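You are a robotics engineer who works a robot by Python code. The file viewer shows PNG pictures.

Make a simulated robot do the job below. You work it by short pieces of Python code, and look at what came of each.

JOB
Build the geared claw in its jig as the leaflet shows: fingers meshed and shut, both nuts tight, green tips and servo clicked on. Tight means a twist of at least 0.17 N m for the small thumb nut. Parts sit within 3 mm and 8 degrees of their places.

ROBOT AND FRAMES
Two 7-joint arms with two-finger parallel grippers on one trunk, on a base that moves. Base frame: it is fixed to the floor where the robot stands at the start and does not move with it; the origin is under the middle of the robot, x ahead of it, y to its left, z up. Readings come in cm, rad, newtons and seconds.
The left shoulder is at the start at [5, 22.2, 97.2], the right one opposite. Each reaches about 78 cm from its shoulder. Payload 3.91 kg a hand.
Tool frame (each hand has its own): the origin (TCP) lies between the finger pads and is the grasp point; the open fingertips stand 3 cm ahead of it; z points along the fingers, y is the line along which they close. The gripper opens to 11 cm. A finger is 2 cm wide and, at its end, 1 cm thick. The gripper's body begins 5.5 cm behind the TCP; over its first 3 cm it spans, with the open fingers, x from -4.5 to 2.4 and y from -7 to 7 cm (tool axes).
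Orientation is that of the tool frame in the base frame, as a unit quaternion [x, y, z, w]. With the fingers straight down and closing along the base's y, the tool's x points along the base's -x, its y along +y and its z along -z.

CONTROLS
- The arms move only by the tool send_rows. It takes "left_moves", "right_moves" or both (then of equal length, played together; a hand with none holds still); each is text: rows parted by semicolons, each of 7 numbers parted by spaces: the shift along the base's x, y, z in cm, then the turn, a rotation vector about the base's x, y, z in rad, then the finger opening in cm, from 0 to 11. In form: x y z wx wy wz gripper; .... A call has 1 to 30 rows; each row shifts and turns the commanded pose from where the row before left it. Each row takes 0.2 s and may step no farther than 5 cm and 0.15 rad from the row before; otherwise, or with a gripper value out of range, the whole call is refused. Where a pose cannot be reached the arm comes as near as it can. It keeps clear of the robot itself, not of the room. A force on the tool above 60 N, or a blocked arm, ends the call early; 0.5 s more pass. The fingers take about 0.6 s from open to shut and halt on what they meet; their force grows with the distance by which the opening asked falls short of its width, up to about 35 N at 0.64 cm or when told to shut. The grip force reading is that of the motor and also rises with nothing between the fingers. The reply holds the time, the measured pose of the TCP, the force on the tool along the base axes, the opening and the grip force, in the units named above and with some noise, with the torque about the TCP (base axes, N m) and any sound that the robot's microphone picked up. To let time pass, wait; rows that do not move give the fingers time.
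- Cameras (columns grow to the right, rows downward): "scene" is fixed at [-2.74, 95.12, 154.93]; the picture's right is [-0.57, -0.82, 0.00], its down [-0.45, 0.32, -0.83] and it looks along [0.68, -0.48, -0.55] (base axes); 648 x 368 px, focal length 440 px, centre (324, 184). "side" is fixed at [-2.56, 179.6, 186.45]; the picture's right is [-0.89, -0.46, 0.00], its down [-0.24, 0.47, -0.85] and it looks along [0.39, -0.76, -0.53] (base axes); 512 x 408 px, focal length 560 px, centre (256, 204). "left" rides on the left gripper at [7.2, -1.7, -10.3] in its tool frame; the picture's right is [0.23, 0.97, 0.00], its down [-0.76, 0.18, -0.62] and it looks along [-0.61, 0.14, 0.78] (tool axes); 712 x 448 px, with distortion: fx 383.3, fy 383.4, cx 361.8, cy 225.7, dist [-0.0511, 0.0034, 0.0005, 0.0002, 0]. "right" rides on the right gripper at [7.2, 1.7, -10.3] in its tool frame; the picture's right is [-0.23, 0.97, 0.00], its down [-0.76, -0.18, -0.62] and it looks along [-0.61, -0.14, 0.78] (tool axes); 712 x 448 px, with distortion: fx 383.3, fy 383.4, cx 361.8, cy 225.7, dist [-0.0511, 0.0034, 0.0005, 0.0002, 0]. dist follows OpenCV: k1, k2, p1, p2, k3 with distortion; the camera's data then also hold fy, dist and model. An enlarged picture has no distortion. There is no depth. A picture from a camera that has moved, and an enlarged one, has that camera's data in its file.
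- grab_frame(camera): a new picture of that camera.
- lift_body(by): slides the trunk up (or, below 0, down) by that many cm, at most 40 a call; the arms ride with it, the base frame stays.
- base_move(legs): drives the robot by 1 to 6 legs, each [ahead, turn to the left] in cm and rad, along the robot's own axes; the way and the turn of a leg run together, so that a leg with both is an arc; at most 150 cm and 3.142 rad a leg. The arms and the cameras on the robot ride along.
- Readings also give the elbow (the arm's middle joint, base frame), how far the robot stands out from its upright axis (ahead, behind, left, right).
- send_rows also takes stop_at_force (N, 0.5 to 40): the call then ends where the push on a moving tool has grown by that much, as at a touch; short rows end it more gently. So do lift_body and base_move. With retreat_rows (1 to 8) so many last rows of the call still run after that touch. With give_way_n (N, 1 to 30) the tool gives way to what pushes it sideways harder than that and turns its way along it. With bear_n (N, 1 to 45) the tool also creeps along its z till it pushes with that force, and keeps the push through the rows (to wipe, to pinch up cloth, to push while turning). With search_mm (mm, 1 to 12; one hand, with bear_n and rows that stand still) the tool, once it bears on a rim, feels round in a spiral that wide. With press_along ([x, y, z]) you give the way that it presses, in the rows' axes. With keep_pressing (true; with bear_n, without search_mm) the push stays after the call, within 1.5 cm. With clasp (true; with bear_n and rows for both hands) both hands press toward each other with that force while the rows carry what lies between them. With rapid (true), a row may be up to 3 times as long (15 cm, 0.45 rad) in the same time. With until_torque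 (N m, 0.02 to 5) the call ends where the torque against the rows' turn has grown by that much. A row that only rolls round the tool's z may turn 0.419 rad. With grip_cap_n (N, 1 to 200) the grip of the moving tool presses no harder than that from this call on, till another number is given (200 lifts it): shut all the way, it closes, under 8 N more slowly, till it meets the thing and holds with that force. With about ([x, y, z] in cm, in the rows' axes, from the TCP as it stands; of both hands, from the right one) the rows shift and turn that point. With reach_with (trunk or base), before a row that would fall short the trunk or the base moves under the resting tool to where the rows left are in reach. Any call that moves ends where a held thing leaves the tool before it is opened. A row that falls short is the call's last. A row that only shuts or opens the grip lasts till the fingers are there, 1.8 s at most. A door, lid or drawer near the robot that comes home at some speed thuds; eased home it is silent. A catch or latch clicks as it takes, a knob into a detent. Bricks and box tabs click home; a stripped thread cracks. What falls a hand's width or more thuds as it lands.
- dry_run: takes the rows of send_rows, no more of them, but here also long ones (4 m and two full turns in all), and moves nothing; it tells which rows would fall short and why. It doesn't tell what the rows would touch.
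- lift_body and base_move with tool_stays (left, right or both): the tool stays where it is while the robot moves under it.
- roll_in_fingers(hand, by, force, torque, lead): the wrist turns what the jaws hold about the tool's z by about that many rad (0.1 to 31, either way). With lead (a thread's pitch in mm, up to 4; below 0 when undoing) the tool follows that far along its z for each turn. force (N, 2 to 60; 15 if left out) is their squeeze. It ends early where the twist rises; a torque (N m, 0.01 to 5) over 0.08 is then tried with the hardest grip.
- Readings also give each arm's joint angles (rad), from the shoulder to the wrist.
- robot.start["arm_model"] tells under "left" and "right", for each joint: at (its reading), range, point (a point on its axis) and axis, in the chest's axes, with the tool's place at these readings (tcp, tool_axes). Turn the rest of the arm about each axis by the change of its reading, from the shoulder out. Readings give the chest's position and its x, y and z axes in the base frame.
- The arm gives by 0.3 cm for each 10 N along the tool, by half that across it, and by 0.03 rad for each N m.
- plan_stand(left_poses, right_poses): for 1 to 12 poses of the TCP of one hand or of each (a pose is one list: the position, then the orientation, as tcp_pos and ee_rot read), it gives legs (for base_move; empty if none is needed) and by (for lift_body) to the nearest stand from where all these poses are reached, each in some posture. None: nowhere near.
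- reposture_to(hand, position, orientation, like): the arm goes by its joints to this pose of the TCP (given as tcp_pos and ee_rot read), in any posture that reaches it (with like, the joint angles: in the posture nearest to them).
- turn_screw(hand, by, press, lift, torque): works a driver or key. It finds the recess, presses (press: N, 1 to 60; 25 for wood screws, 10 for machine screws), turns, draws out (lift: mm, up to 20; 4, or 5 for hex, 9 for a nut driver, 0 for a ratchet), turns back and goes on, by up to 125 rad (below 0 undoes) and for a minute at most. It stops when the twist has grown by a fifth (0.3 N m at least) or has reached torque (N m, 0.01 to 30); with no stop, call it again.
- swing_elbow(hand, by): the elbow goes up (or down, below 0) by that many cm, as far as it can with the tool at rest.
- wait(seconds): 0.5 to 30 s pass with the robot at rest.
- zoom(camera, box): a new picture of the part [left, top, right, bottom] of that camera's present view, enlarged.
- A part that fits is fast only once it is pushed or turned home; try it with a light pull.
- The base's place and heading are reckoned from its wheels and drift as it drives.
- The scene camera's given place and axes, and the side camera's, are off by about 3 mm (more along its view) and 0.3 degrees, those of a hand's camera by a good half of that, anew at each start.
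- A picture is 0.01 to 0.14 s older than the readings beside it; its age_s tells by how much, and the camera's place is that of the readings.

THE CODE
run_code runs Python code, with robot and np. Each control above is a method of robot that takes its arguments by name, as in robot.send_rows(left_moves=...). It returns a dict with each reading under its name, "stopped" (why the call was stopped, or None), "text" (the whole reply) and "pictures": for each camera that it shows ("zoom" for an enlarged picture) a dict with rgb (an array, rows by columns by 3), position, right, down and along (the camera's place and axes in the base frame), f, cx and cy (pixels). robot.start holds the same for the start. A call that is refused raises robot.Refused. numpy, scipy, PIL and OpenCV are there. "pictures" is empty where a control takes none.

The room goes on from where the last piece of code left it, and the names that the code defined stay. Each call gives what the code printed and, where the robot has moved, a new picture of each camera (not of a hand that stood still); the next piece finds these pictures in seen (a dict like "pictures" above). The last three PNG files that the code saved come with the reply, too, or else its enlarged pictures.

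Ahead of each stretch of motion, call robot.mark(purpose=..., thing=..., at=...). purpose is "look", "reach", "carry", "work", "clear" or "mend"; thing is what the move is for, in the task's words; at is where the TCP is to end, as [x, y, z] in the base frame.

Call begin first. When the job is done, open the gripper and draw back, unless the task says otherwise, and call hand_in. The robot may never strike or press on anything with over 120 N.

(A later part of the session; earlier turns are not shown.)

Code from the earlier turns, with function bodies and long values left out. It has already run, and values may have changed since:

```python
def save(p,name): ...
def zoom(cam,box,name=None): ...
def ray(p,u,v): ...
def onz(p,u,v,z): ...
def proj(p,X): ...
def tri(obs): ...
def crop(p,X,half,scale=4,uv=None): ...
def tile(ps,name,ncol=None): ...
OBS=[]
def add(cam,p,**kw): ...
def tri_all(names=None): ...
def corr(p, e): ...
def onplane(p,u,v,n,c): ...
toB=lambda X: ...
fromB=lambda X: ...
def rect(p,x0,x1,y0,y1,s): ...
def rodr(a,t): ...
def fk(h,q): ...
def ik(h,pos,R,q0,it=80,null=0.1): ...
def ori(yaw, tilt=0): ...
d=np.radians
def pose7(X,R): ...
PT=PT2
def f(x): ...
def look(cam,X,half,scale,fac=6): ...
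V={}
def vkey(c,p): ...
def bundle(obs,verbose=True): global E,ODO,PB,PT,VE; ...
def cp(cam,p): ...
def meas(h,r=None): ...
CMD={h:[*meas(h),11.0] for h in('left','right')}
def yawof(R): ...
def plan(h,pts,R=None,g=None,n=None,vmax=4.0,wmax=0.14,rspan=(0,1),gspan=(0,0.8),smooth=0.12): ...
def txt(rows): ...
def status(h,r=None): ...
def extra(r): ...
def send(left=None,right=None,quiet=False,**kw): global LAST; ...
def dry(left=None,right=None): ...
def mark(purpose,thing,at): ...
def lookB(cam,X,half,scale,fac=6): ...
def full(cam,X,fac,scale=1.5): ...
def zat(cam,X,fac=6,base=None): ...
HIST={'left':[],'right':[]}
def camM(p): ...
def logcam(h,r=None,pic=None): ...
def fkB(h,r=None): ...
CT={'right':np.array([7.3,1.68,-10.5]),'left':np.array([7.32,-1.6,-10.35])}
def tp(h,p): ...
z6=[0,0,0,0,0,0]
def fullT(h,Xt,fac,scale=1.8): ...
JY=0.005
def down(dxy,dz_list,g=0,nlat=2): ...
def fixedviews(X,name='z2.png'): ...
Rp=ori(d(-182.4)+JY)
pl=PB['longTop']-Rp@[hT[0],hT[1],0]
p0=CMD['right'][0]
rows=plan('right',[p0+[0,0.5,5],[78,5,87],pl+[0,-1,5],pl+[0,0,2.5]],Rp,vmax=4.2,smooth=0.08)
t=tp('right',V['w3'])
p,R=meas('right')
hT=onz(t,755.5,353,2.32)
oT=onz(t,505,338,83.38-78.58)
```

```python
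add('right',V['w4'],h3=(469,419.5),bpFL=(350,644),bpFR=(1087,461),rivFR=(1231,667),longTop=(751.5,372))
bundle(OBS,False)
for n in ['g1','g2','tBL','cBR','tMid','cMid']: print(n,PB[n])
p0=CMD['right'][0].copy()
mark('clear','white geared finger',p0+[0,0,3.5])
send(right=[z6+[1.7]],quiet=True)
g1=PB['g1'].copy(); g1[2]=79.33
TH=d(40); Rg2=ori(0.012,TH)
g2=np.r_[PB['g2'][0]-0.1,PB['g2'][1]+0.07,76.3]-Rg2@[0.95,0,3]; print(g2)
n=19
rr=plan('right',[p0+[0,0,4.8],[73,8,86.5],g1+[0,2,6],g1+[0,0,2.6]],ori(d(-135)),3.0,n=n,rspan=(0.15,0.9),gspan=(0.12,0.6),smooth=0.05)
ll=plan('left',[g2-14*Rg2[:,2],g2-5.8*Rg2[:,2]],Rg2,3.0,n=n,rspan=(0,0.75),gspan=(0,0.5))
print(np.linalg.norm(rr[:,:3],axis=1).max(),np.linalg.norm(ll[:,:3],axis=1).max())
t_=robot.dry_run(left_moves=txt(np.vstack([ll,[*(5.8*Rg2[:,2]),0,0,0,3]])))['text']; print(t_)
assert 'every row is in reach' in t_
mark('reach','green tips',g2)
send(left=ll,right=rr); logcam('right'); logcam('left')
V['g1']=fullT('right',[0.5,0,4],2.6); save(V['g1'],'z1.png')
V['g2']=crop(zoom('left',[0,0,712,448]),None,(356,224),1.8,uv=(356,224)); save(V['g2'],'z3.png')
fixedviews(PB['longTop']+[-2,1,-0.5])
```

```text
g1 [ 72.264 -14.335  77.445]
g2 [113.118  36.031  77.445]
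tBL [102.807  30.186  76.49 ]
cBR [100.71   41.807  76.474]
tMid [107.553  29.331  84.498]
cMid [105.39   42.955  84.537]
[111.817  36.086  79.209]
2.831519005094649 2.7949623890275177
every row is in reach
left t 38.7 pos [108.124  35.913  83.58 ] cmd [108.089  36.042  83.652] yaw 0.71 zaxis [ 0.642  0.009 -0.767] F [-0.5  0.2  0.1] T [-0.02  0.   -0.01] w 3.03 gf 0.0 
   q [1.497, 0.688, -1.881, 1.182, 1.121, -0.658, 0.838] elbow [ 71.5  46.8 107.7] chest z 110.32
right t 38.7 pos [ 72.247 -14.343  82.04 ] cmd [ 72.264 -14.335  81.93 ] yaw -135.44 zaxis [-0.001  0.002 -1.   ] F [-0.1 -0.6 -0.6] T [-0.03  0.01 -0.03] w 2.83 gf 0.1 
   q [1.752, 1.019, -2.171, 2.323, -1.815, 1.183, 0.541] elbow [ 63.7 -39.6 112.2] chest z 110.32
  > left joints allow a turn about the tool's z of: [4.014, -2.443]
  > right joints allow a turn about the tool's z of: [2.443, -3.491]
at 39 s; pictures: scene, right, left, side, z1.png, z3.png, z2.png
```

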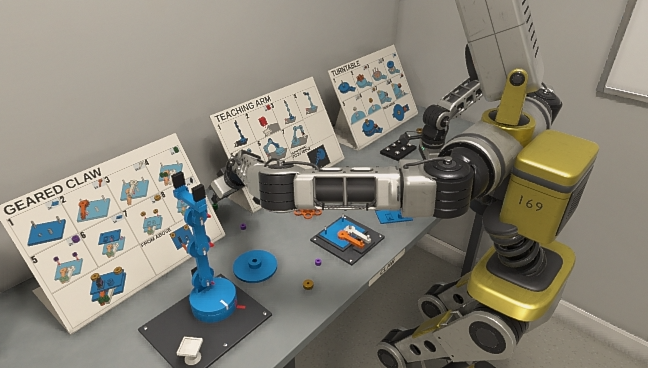

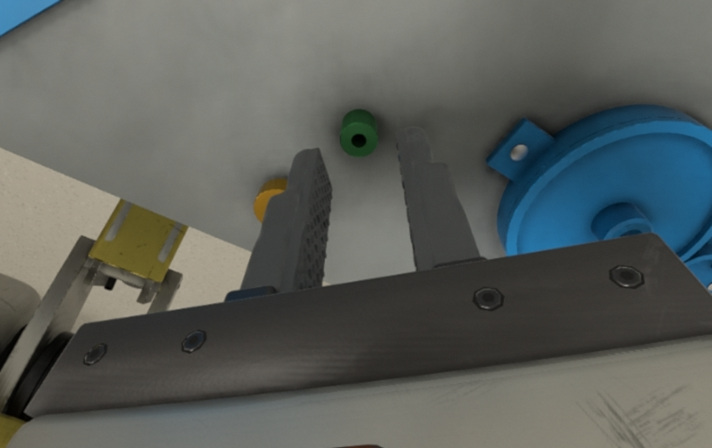

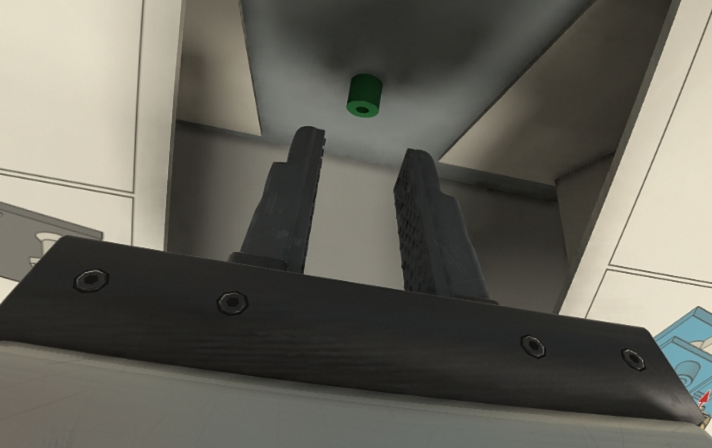

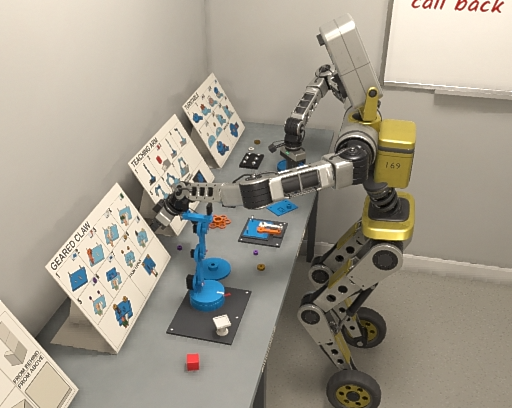

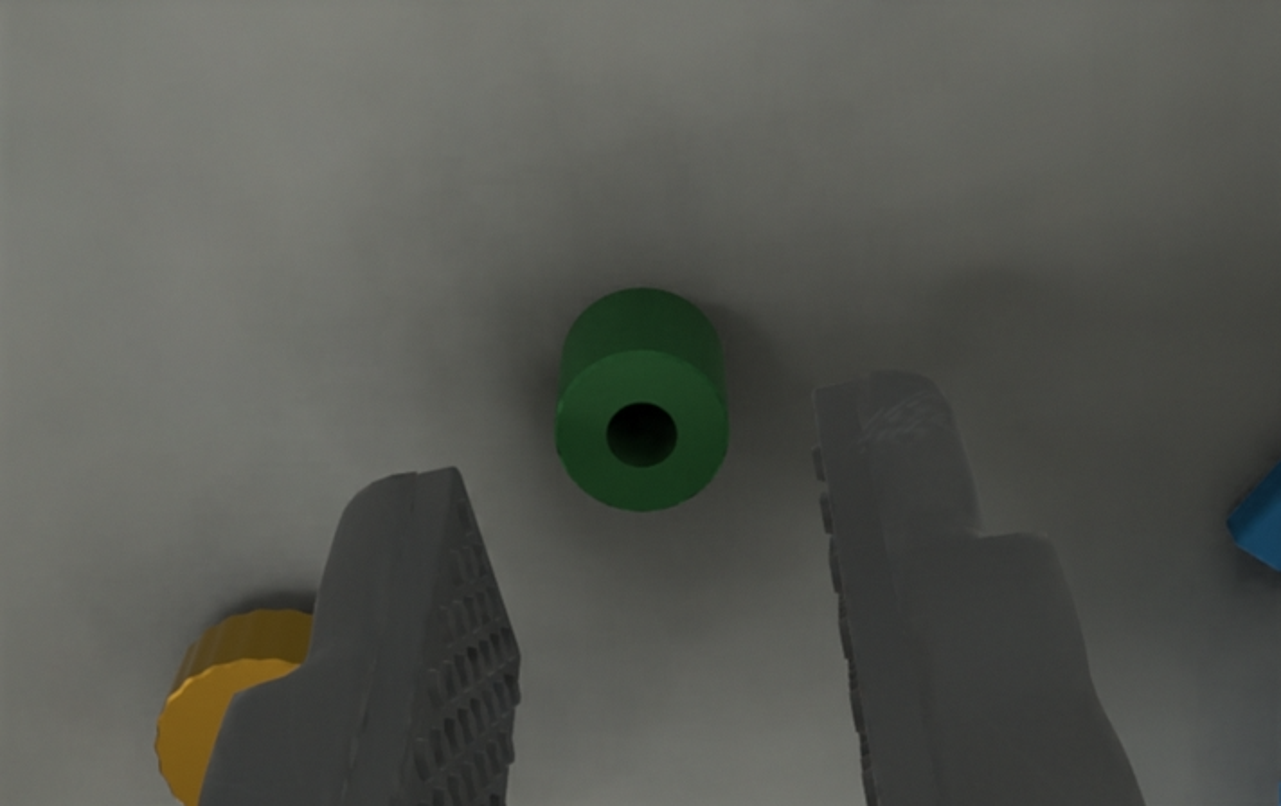

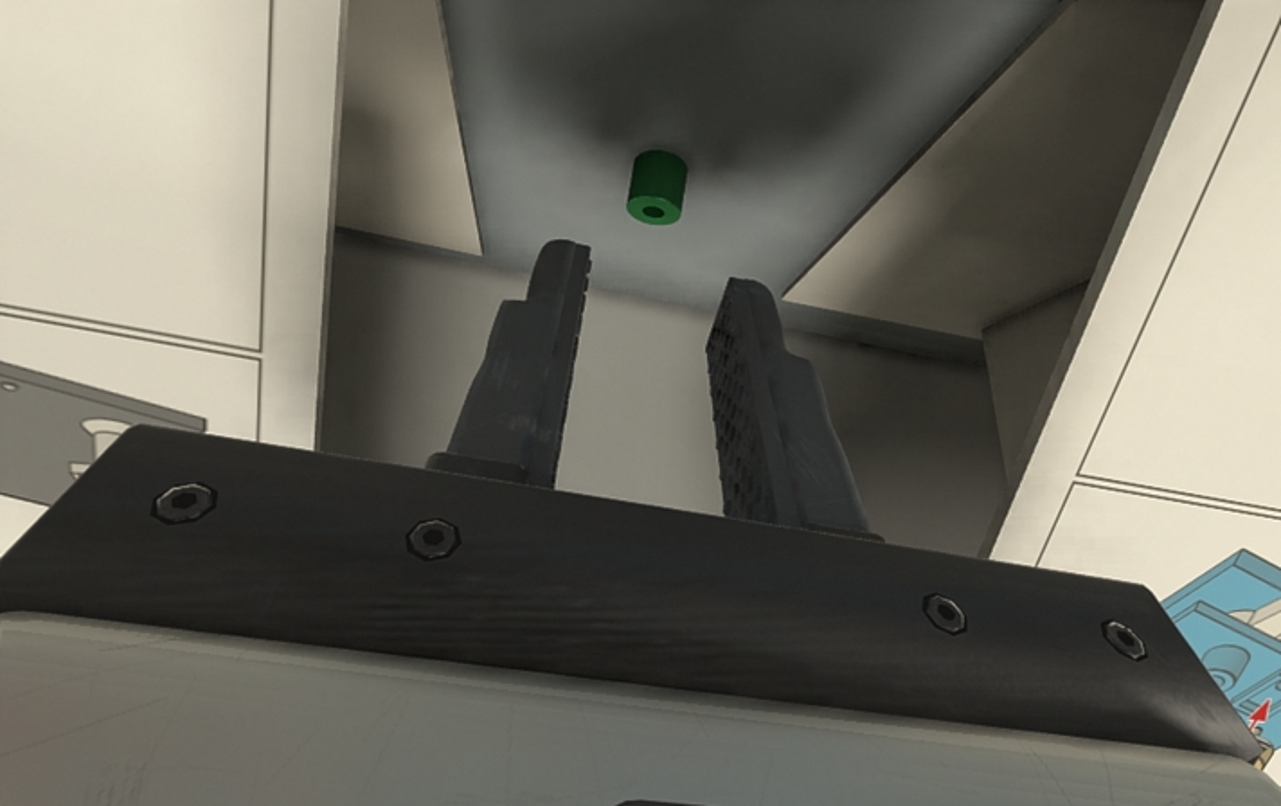

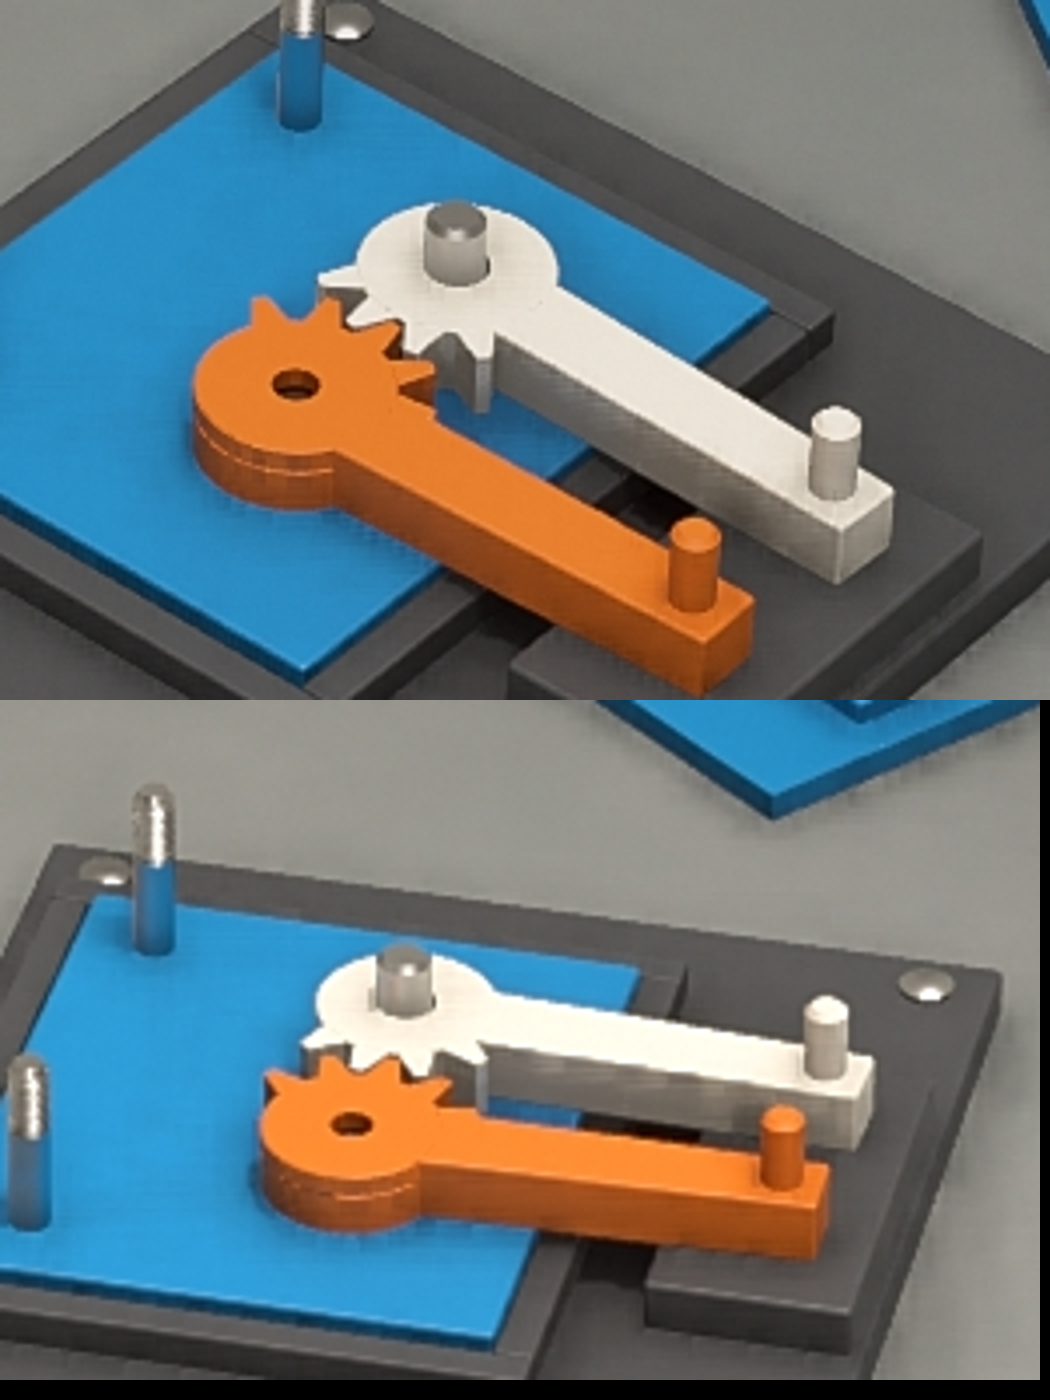

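```python
add('scene',V['s1'],p4=(695.5,530),wp4=(836,418)); add('side',V['d1'],p4=(783,1115-700),wp4=(826.5,1004-700))
add('right',V['g1'],g1=(642,434.5))
add('left',V['g2'],g2=(653.5,211),tMid=(260.5,352),cMid=(1078,475),cFoot=(782,297))
bundle(OBS)
for n in ['g1','g2','tMid','cMid','p4','wp4']: print(n,PB[n])
print([x[0] for x in HIST['left']], np.mean([x[0] for x in HIST['right']],0))
t=tp('left',V['g2'])
print('finger corners',onz(t,589,246,3),onz(t,731,277,3))
print('rail',[onplane(t,*uv,[1,0,0],2.4) for uv in [(131,424),(1146,586)]],'bolts',[onplane(t,*uv,[1,0,0],2.4) for uv in [(184,502),(433,539),(945,612),(1124,639)]])
q=cp('left',V['g2'])
def w2t(h,q,X):
    t=tp(h,q); return CT[h]+camM(t)@(camM(q).T@(X-q['position']))
for n in ['tMid','cMid','tIn','tBL','cIn','cBR','g2']: print(n,w2t('left',q,PT[n]))
for a,b,uv in [('tMid','tIn',(316,400)),('cMid','cIn',(1020,490))]:
    A_=w2t('left',q,PT[a]); u_=A_-w2t('left',q,PT[b]); nn=np.cross(u_,[0,1,0]); nn/=np.linalg.norm(nn); print('edge',onplane(t,*uv,nn,nn@A_))
print('g1',onz(tp('right',V['g1']),642,434.5,82.0-77.43))
```

```text
rms 0.39 odo [-0.274  0.047 -0.004] worst [('bpFR', 'right', np.float64(-1.6)), ('cFoot', 'right', np.float64(-1.3)), ('bpBR', 'right', np.float64(1.3))]
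scene [-0.145  0.179  0.397] [ 0.046  0.221 -0.211]
side [0.012 0.056 0.075] [-0.095  0.004 -0.047]
left [-0.188  0.036 -0.042] [-0.302 -0.09  -0.071]
right [-0.012  0.119 -0.025] [-0.073  0.107 -0.075]
g1 [ 72.228 -14.301  77.549]
g2 [113.099  35.976  77.547]
tMid [107.46   29.252  84.703]
cMid [105.336  42.851  84.701]
p4 [69.533 21.949 79.729]
wp4 [69.504 19.14  79.769]
[array([  7.36,  -1.55, -10.26]), array([  7.282,  -1.543, -10.25 ]), array([  7.215,  -1.47 , -10.233])] [  7.229   1.781 -10.405]
finger corners [ 0.988 -1.579  3.   ] [0.979 1.706 3.   ]
rail [array([ 2.4  , -5.472, -5.747]), array([ 2.4  ,  5.517, -5.745])] bolts [array([ 2.4  , -4.591, -6.546]), array([ 2.4  , -2.495, -6.554]), array([ 2.4  ,  2.605, -6.537]), array([ 2.4  ,  4.694, -6.549])]
tMid [-0.006 -6.587 -1.427]
cMid [ 1.506  7.037 -2.669]
tIn [ 8.105 -6.579  1.492]
tBL [ 8.779 -5.658  1.78 ]
cIn [9.61  6.894 0.295]
cBR [10.29   5.978  0.56 ]
g2 [0.228 0.057 7.74 ]
edge [-0.655 -5.674 -1.66 ]
edge [ 1.088  6.147 -2.822]
g1 [ 0.128 -0.097  4.57 ]
at 39 s; pictures: none, as the robot has not moved
```

```python
CT['left']=np.array([7.29,-1.65,-10.35])
RL=CMD['left'][1]; pL=CMD['left'][0]; g2=pL+RL@[0.05,0.15,5.54]
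g1=CMD['right'][0]+CMD['right'][1]@[0.1,-0.11,0]+[0,0,-2.62]
ll=plan('left',[pL+RL@[0.02,0.15,1.2],g2],n=12,g=2.6); rr=plan('right',[g1],n=12,g=2.4)
mark('reach','green tips',g2)
send(left=ll,right=rr,stop_at_force=4); logcam('right'); logcam('left')
V['g2b']=fullT('left',[0.5,0,2.4],2.6); save(V['g2b'],'z1.png')
V['a']=lookB('scene',PB['g2']+[-2,0,2],(150,110),3.5); save(V['a'],'z2.png')
```

```text
left t 41.7 pos [111.548  36.212  79.54 ] cmd [111.61   36.234  79.376] yaw 0.71 zaxis [ 0.642  0.009 -0.767] F [0.1 0.4 0.2] T [-0.01 -0.02  0.  ] w 2.71 gf 0.0 
   q [1.37, 0.517, -1.827, 0.824, 1.286, -0.557, 0.595] elbow [ 73.1  42.4 104.6] chest z 110.32
right t 41.7 pos [ 72.119 -14.323  79.21 ] cmd [ 72.257 -14.187  79.31 ] yaw -135.18 zaxis [-0.002 -0.001 -1.   ] F [0.9 0.8 0.3] T [-0.01 -0.02  0.01] w 2.53 gf 0.0 
   q [1.676, 0.99, -2.19, 2.283, -1.894, 1.136, 0.56] elbow [ 64.6 -39.3 111. ] chest z 110.32
  > left joints allow a turn about the tool's z of: [3.491, -2.443]
  > right joints allow a turn about the tool's z of: [2.443, -3.665]
at 42 s; pictures: scene, right, left, side, z1.png, z2.png
```

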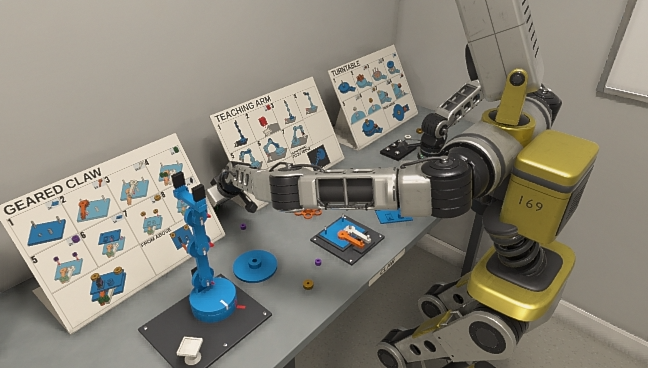

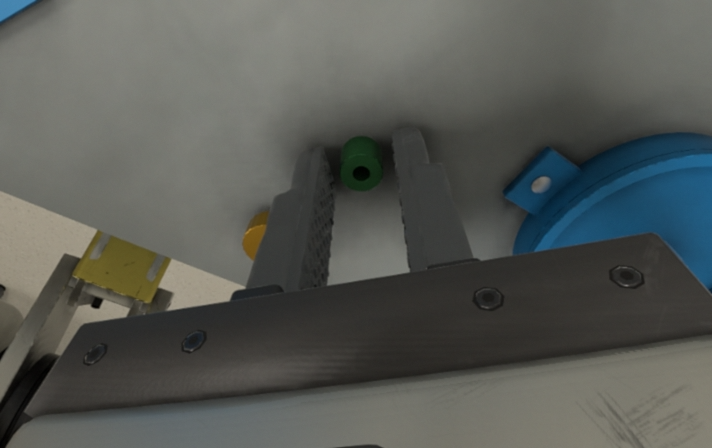

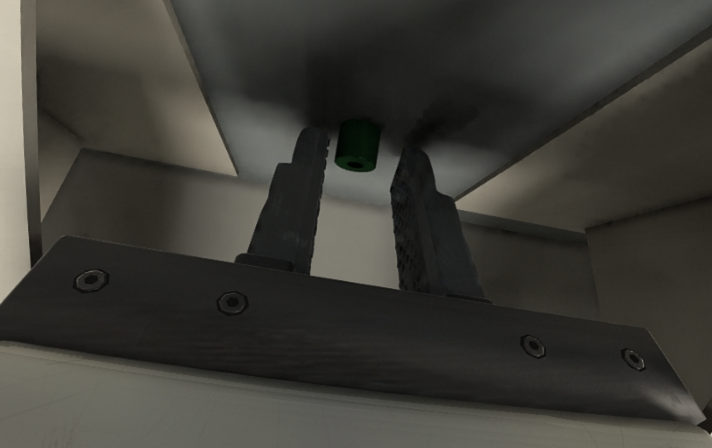

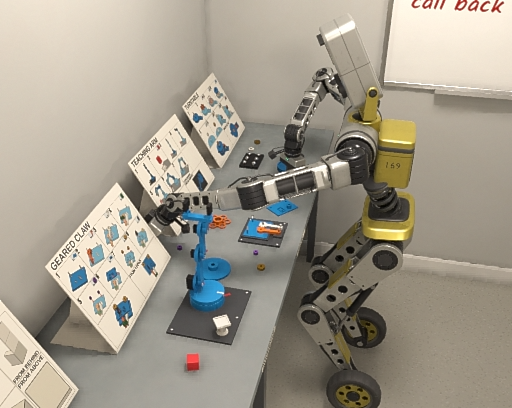

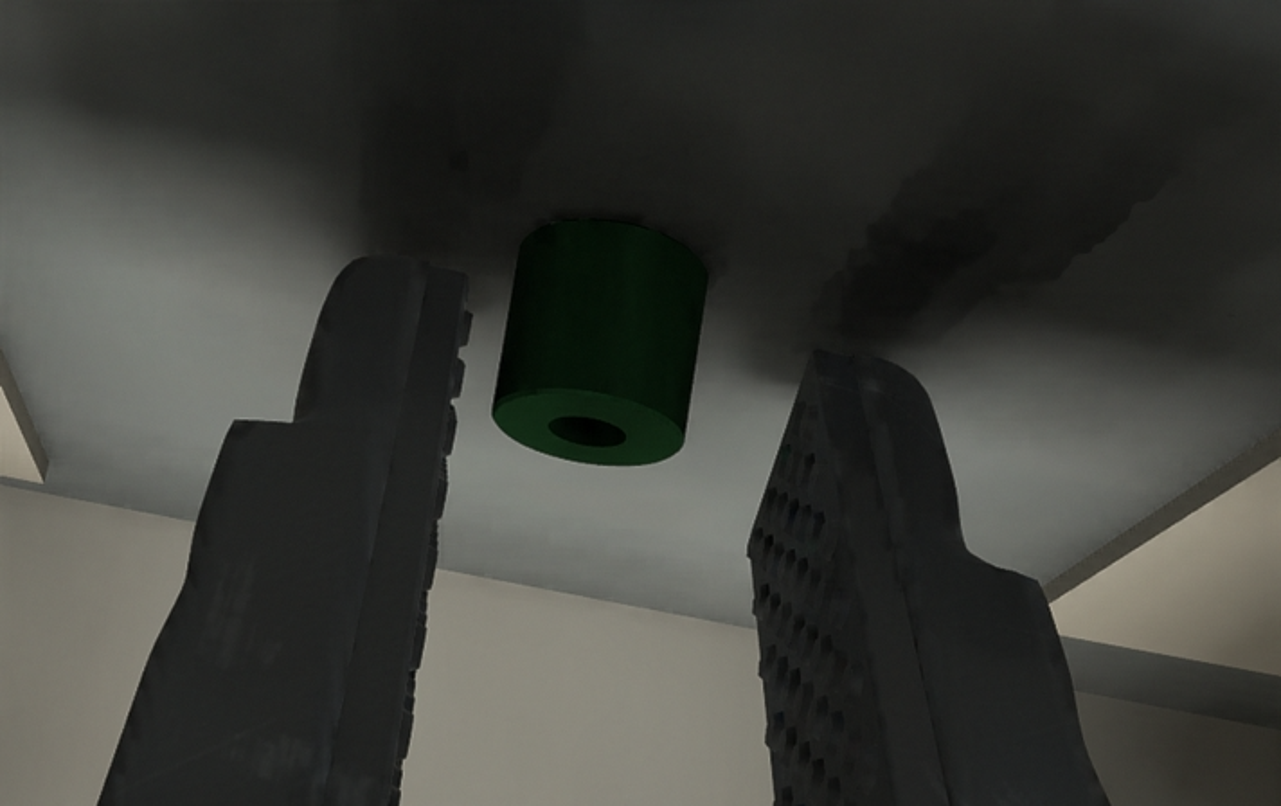

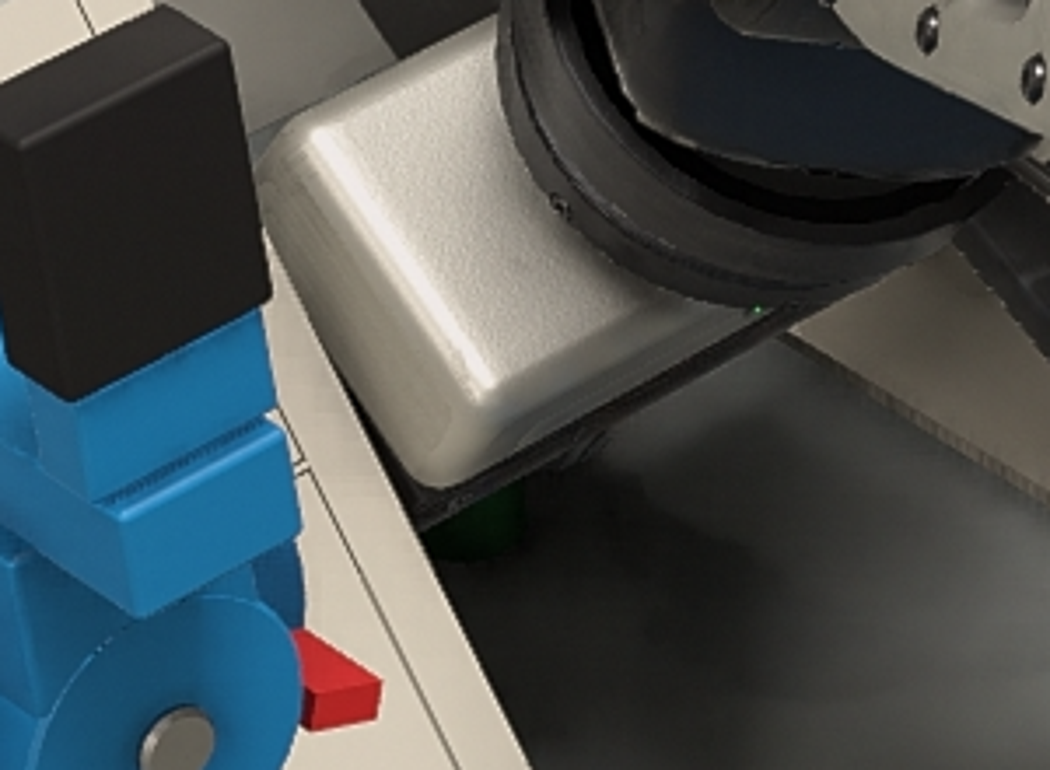

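```python
t=tp('left',V['g2b']); X=onz(t,587,431,2.2); print(X,193/t['f']*((X-t['position'])@t['along']))
t=tp('right',V['g1']); X=onz(t,642,434.5,4.5); print(172/t['f']*((X-t['position'])@t['along']))
send(left=[z6+[2.1],z6+[1.6],z6+[0]],right=[z6+[2.0],z6+[1.6],z6+[0]]); logcam('right'); logcam('left')
V['g2c']=fullT('left',[0.5,0,2.4],4,1.5); V['g1c']=fullT('right',[0.3,0,2.3],4,1.5)
def bright(p,gam=0.55): return (255*(p['rgb']/255.)**gam).astype(np.uint8)
tile([bright(V['g2c'])],'z1.png'); tile([bright(V['g1c'])],'z2.png')
```

```text
[ 0.212 -0.277  2.2  ] 1.5607584168585096
1.591472615719361
left t 42.9 pos [111.556  36.2    79.53 ] cmd [111.61   36.234  79.376] yaw 0.71 zaxis [ 0.642  0.009 -0.767] F [-0.2 -1.  -0.8] T [ 0.01 -0.01  0.01] w 1.46 gf 35.1 
   q [1.37, 0.517, -1.826, 0.824, 1.286, -0.557, 0.595] elbow [ 73.3  42.4 104.2] chest z 110.32
right t 42.9 pos [ 72.111 -14.311  79.2  ] cmd [ 72.257 -14.187  79.31 ] yaw -135.18 zaxis [-0.002 -0.001 -1.   ] F [-0.1  0.2 -0.1] T [0.02 0.01 0.01] w 1.49 gf 35.5 
   q [1.676, 0.99, -2.19, 2.283, -1.894, 1.136, 0.56] elbow [ 64.6 -39.3 111. ] chest z 110.32
  > left_mean force: [-0.06, -0.14, 0.28]
  > right_mean force: [-0.01, 0.04, -0.04]
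  > left joints allow a turn about the tool's z of: [3.491, -2.443]
  > right joints allow a turn about the tool's z of: [2.443, -3.665]
at 43 s; pictures: scene, right, left, side, z1.png, z2.png
```

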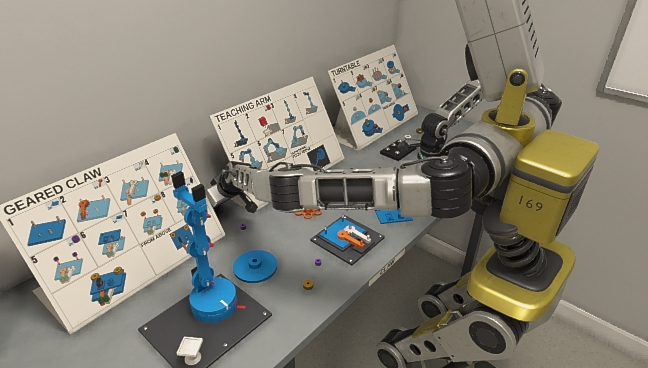

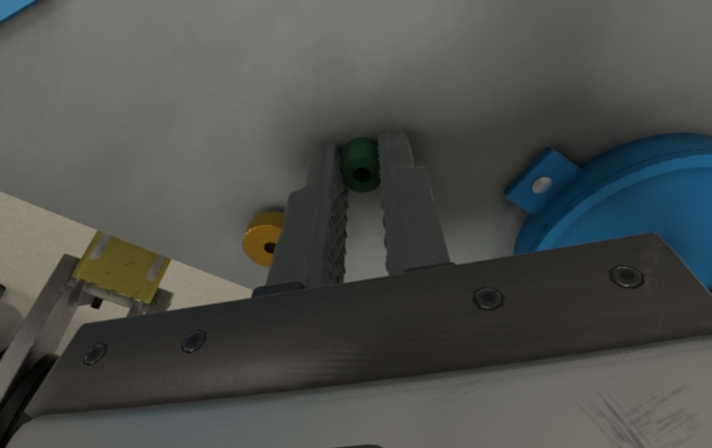

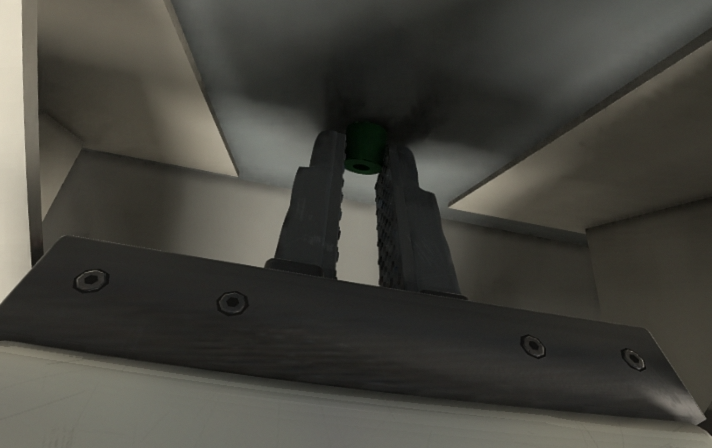

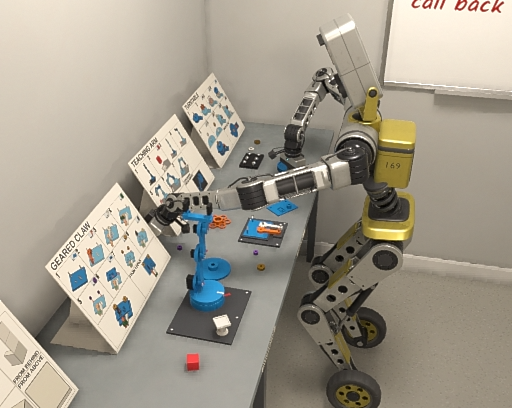

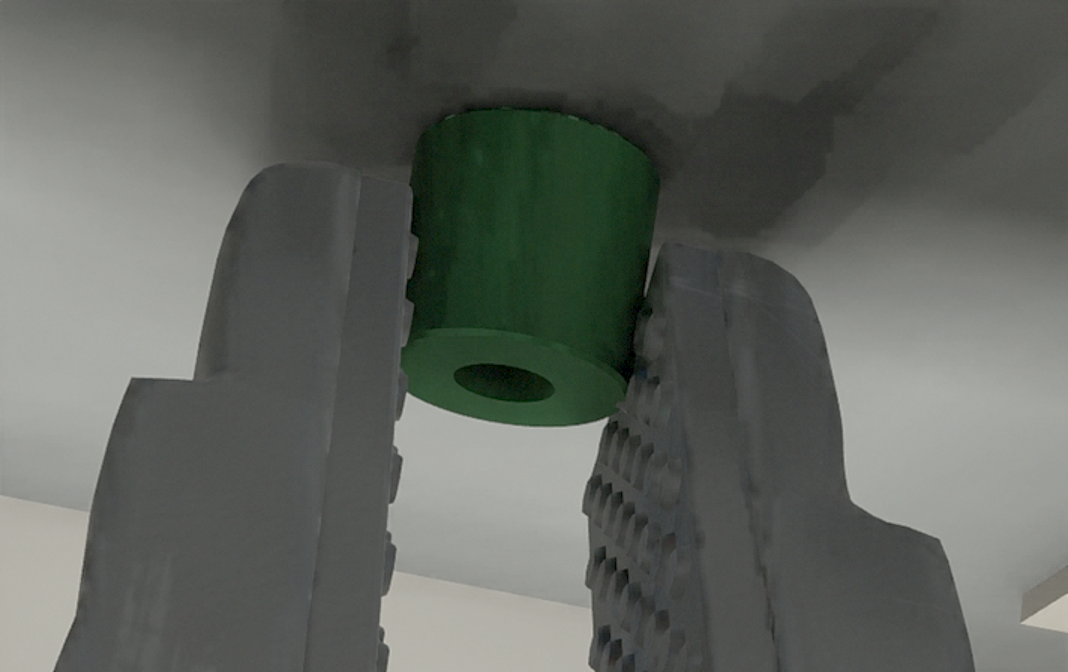

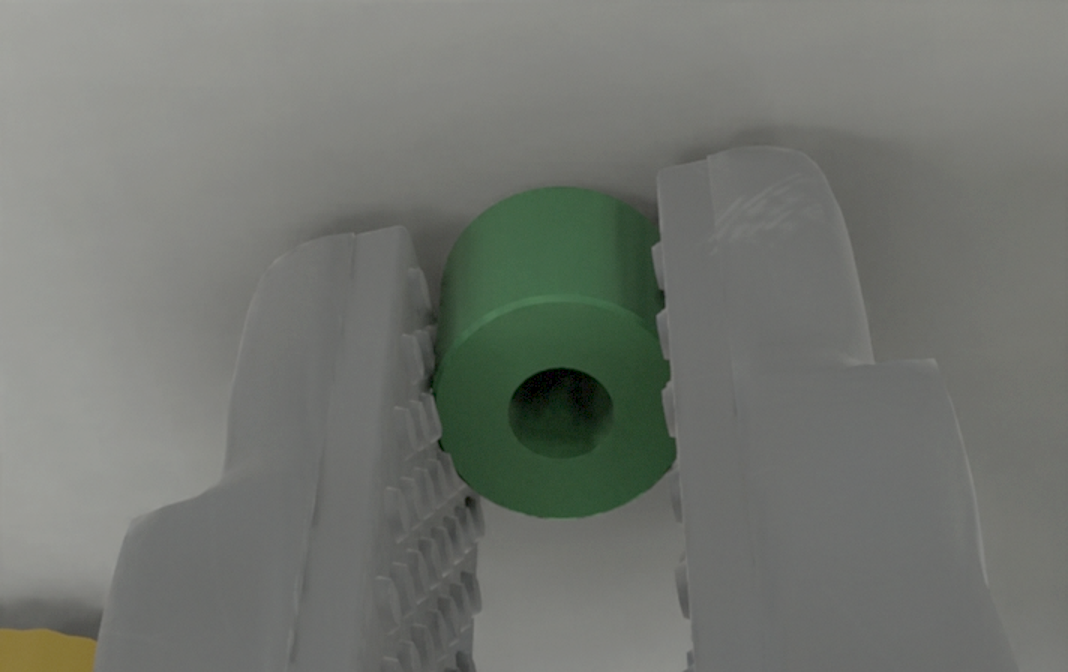

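```python
t=tp('left',V['g2c']); gT=onz(t,504,382.5,2.2); print(gT)
gT1=onz(tp('right',V['g1c']),561,413,1.78); print(gT1)
Rp=ori(d(-90),TH); top=np.r_[PB['p4'][:2],79.73+0.7+1.45]
hov=top-Rp@gT; print(hov)
pL=CMD['left'][0].copy(); RL=CMD['left'][1].copy()
r1=np.array([[*(-RL[:,2]*s),0,0,0,0] for s in [.3,.6,.9,1.1,1.3,1.6]])
CMD['left'][0]=pL+r1[:,:3].sum(0)
r2=plan('left',[pL-RL[:,2]*12,[85,30,88],hov+[1.5,0.5,2.2],hov],Rp,vmax=4.0,rspan=(0.1,0.9),smooth=0.07)
r2=np.vstack([np.r_[r2[:3,:6].sum(0),0],r2[3:]])
CMD['left'][0]=pL
rows=np.vstack([r1,r2]); print(len(rows),np.linalg.norm(rows[:,:3],axis=1).round(1))
t_=robot.dry_run(left_moves=txt(rows))['text']; print(t_)
assert 'every row is in reach' in t_
mark('carry','green tip',hov-[0,0,1.8])
send(left=rows); logcam('left')
V['g2d']=fullT('left',[1.0,1.5,3.2],2.2); save(V['g2d'],'z1.png')
fixedviews(PB['p4']+[1,0,0.5])
```

```text
[ 0.16  -0.015  2.2  ]
[0.069 0.02  1.78 ]
[69.548 23.241 83.668]
23 [0.3 0.6 0.9 1.1 1.3 1.6 2.9 2.3 2.6 3.1 3.1 3.1 3.1 3.1 3.1 3.1 3.1 3.1 2.9 2.2 1.5 1.  0.3]
every row is in reach
left t 47.9 pos [69.634 23.45  83.66 ] cmd [69.548 23.241 83.668] yaw -89.75 zaxis [ 0.003 -0.645 -0.764] F [-0.4 -0.2  0.3] T [-0.   -0.01 -0.03] w 1.46 gf 35.3 
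   q [1.47, 1.363, -1.993, 2.349, 1.705, -0.656, -0.836] elbow [ 54.9  58.2 108.8] chest z 110.52
  > left joints allow a turn about the tool's z of: [2.094, -3.84]
at 48 s; pictures: scene, left, side, z1.png, z2.png
```

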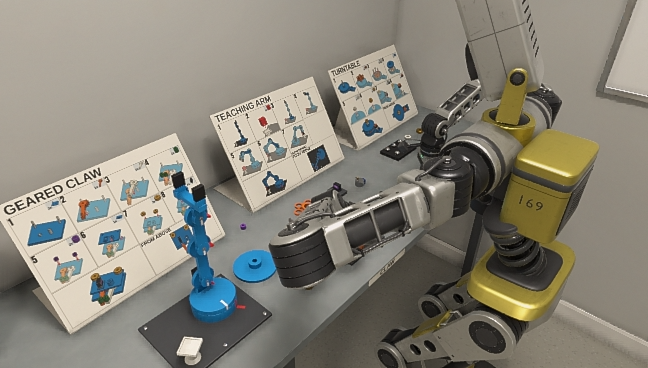

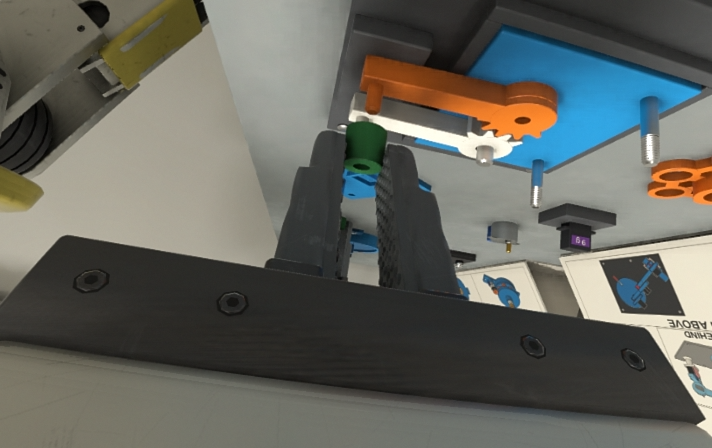

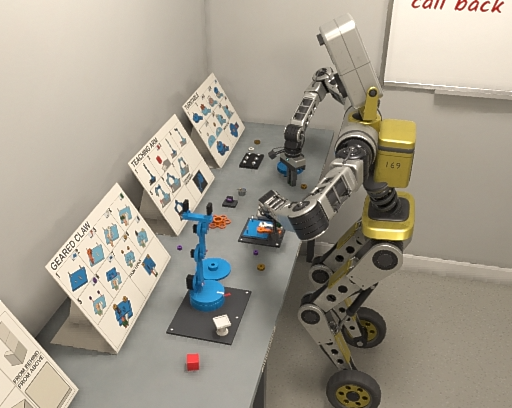

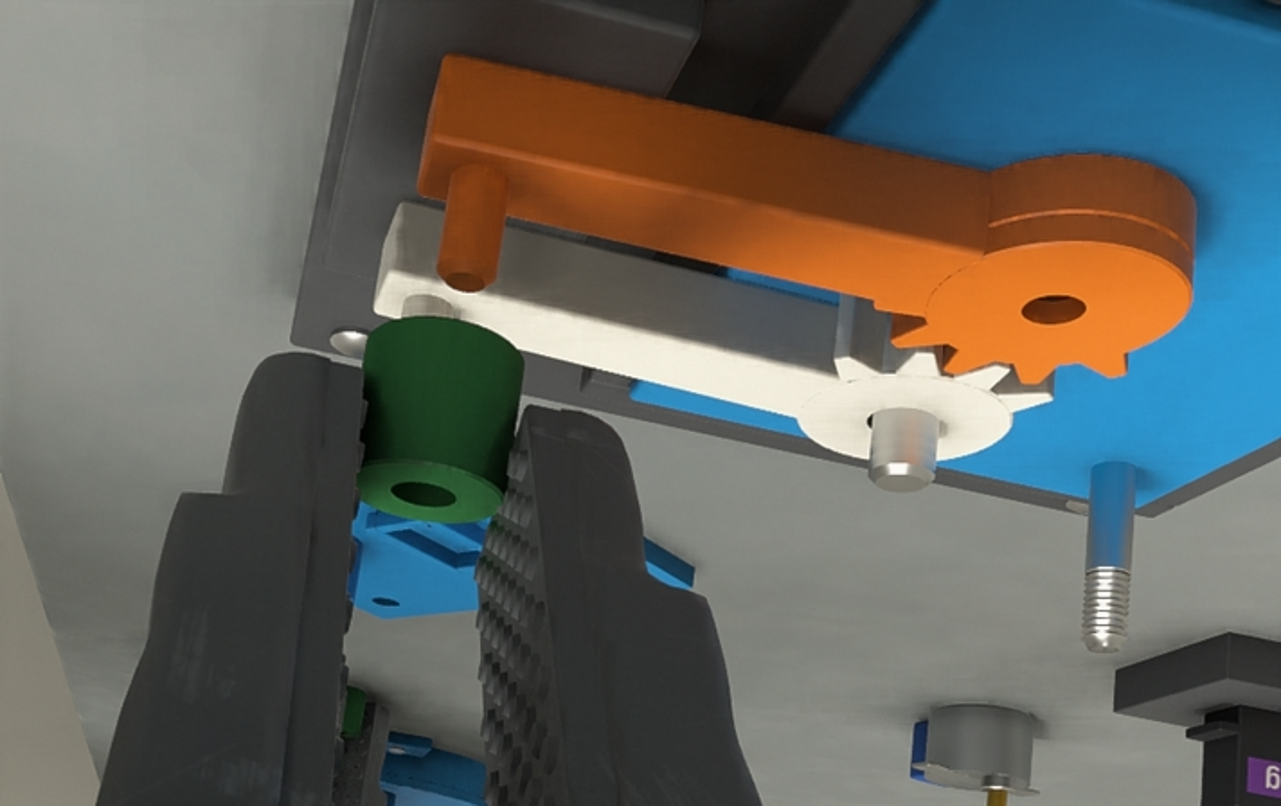

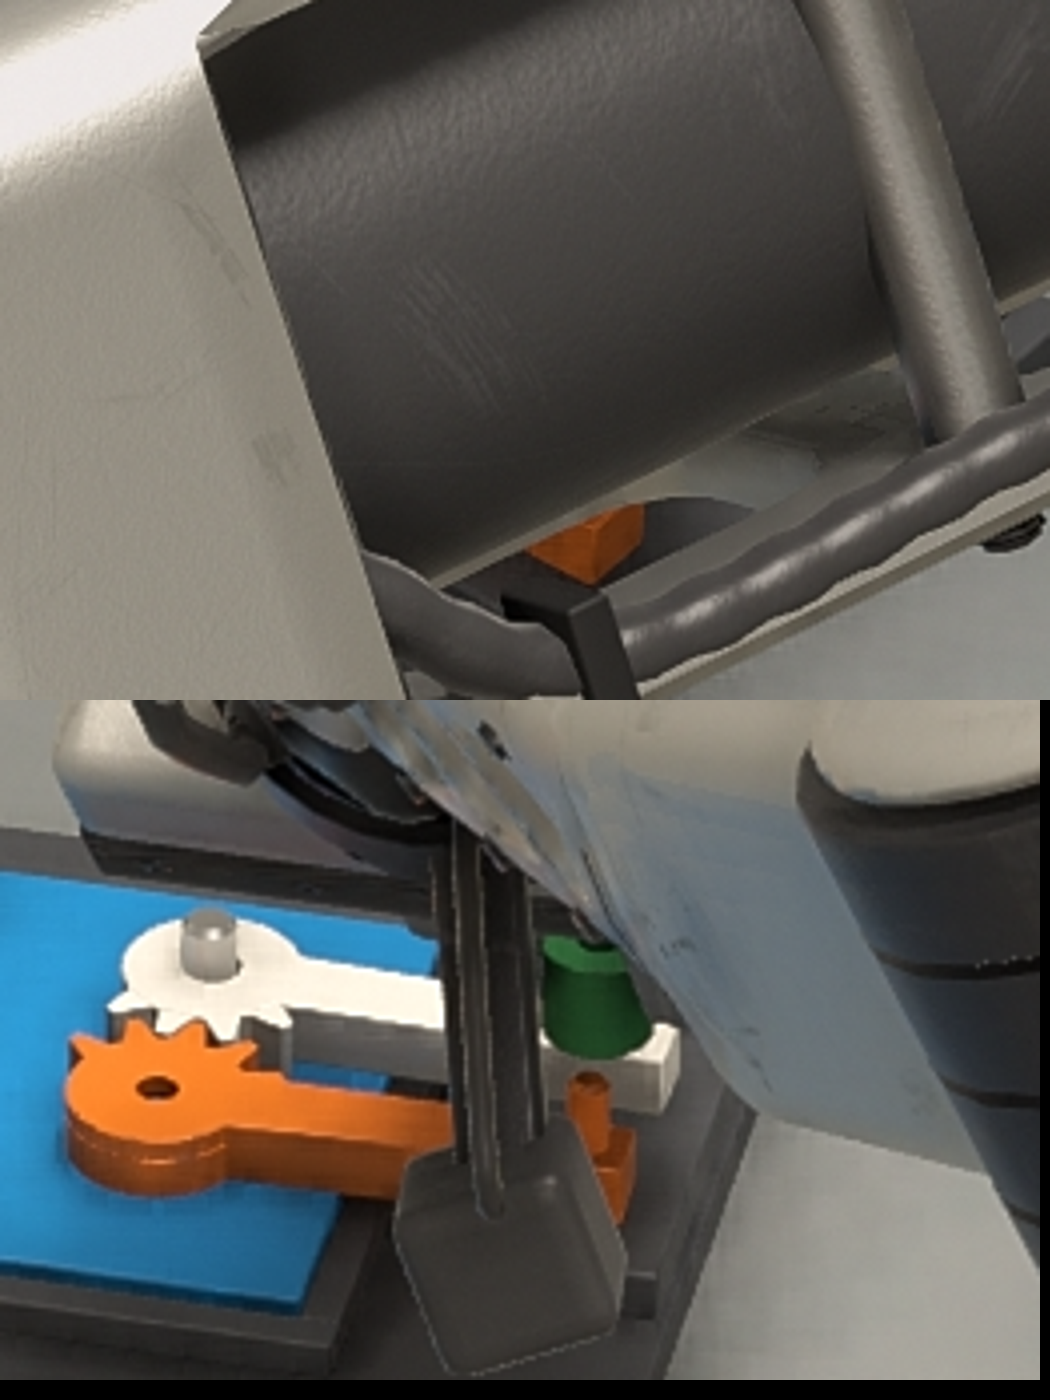

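```python
V['a']=fullT('left',[0.95,0,3.1],4.5,2); tile([bright(V['a'],0.7)],'z1.png')
V['b']=lookB('left',PB['studLtop']-[0,0,1.2],(130,220),2); V['c']=lookB('left',PB['studRtop']-[0,0,1.2],(130,220),2); tile([V['b'],V['c']],'z2.png')
V['d']=crop(zoom('left',[330,0,712,240]),None,(356,224),1.9,uv=(356,224)); save(V['d'],'z3.png')
```

```text
at 48 s; pictures: z1.png, z2.png, z3.png
```

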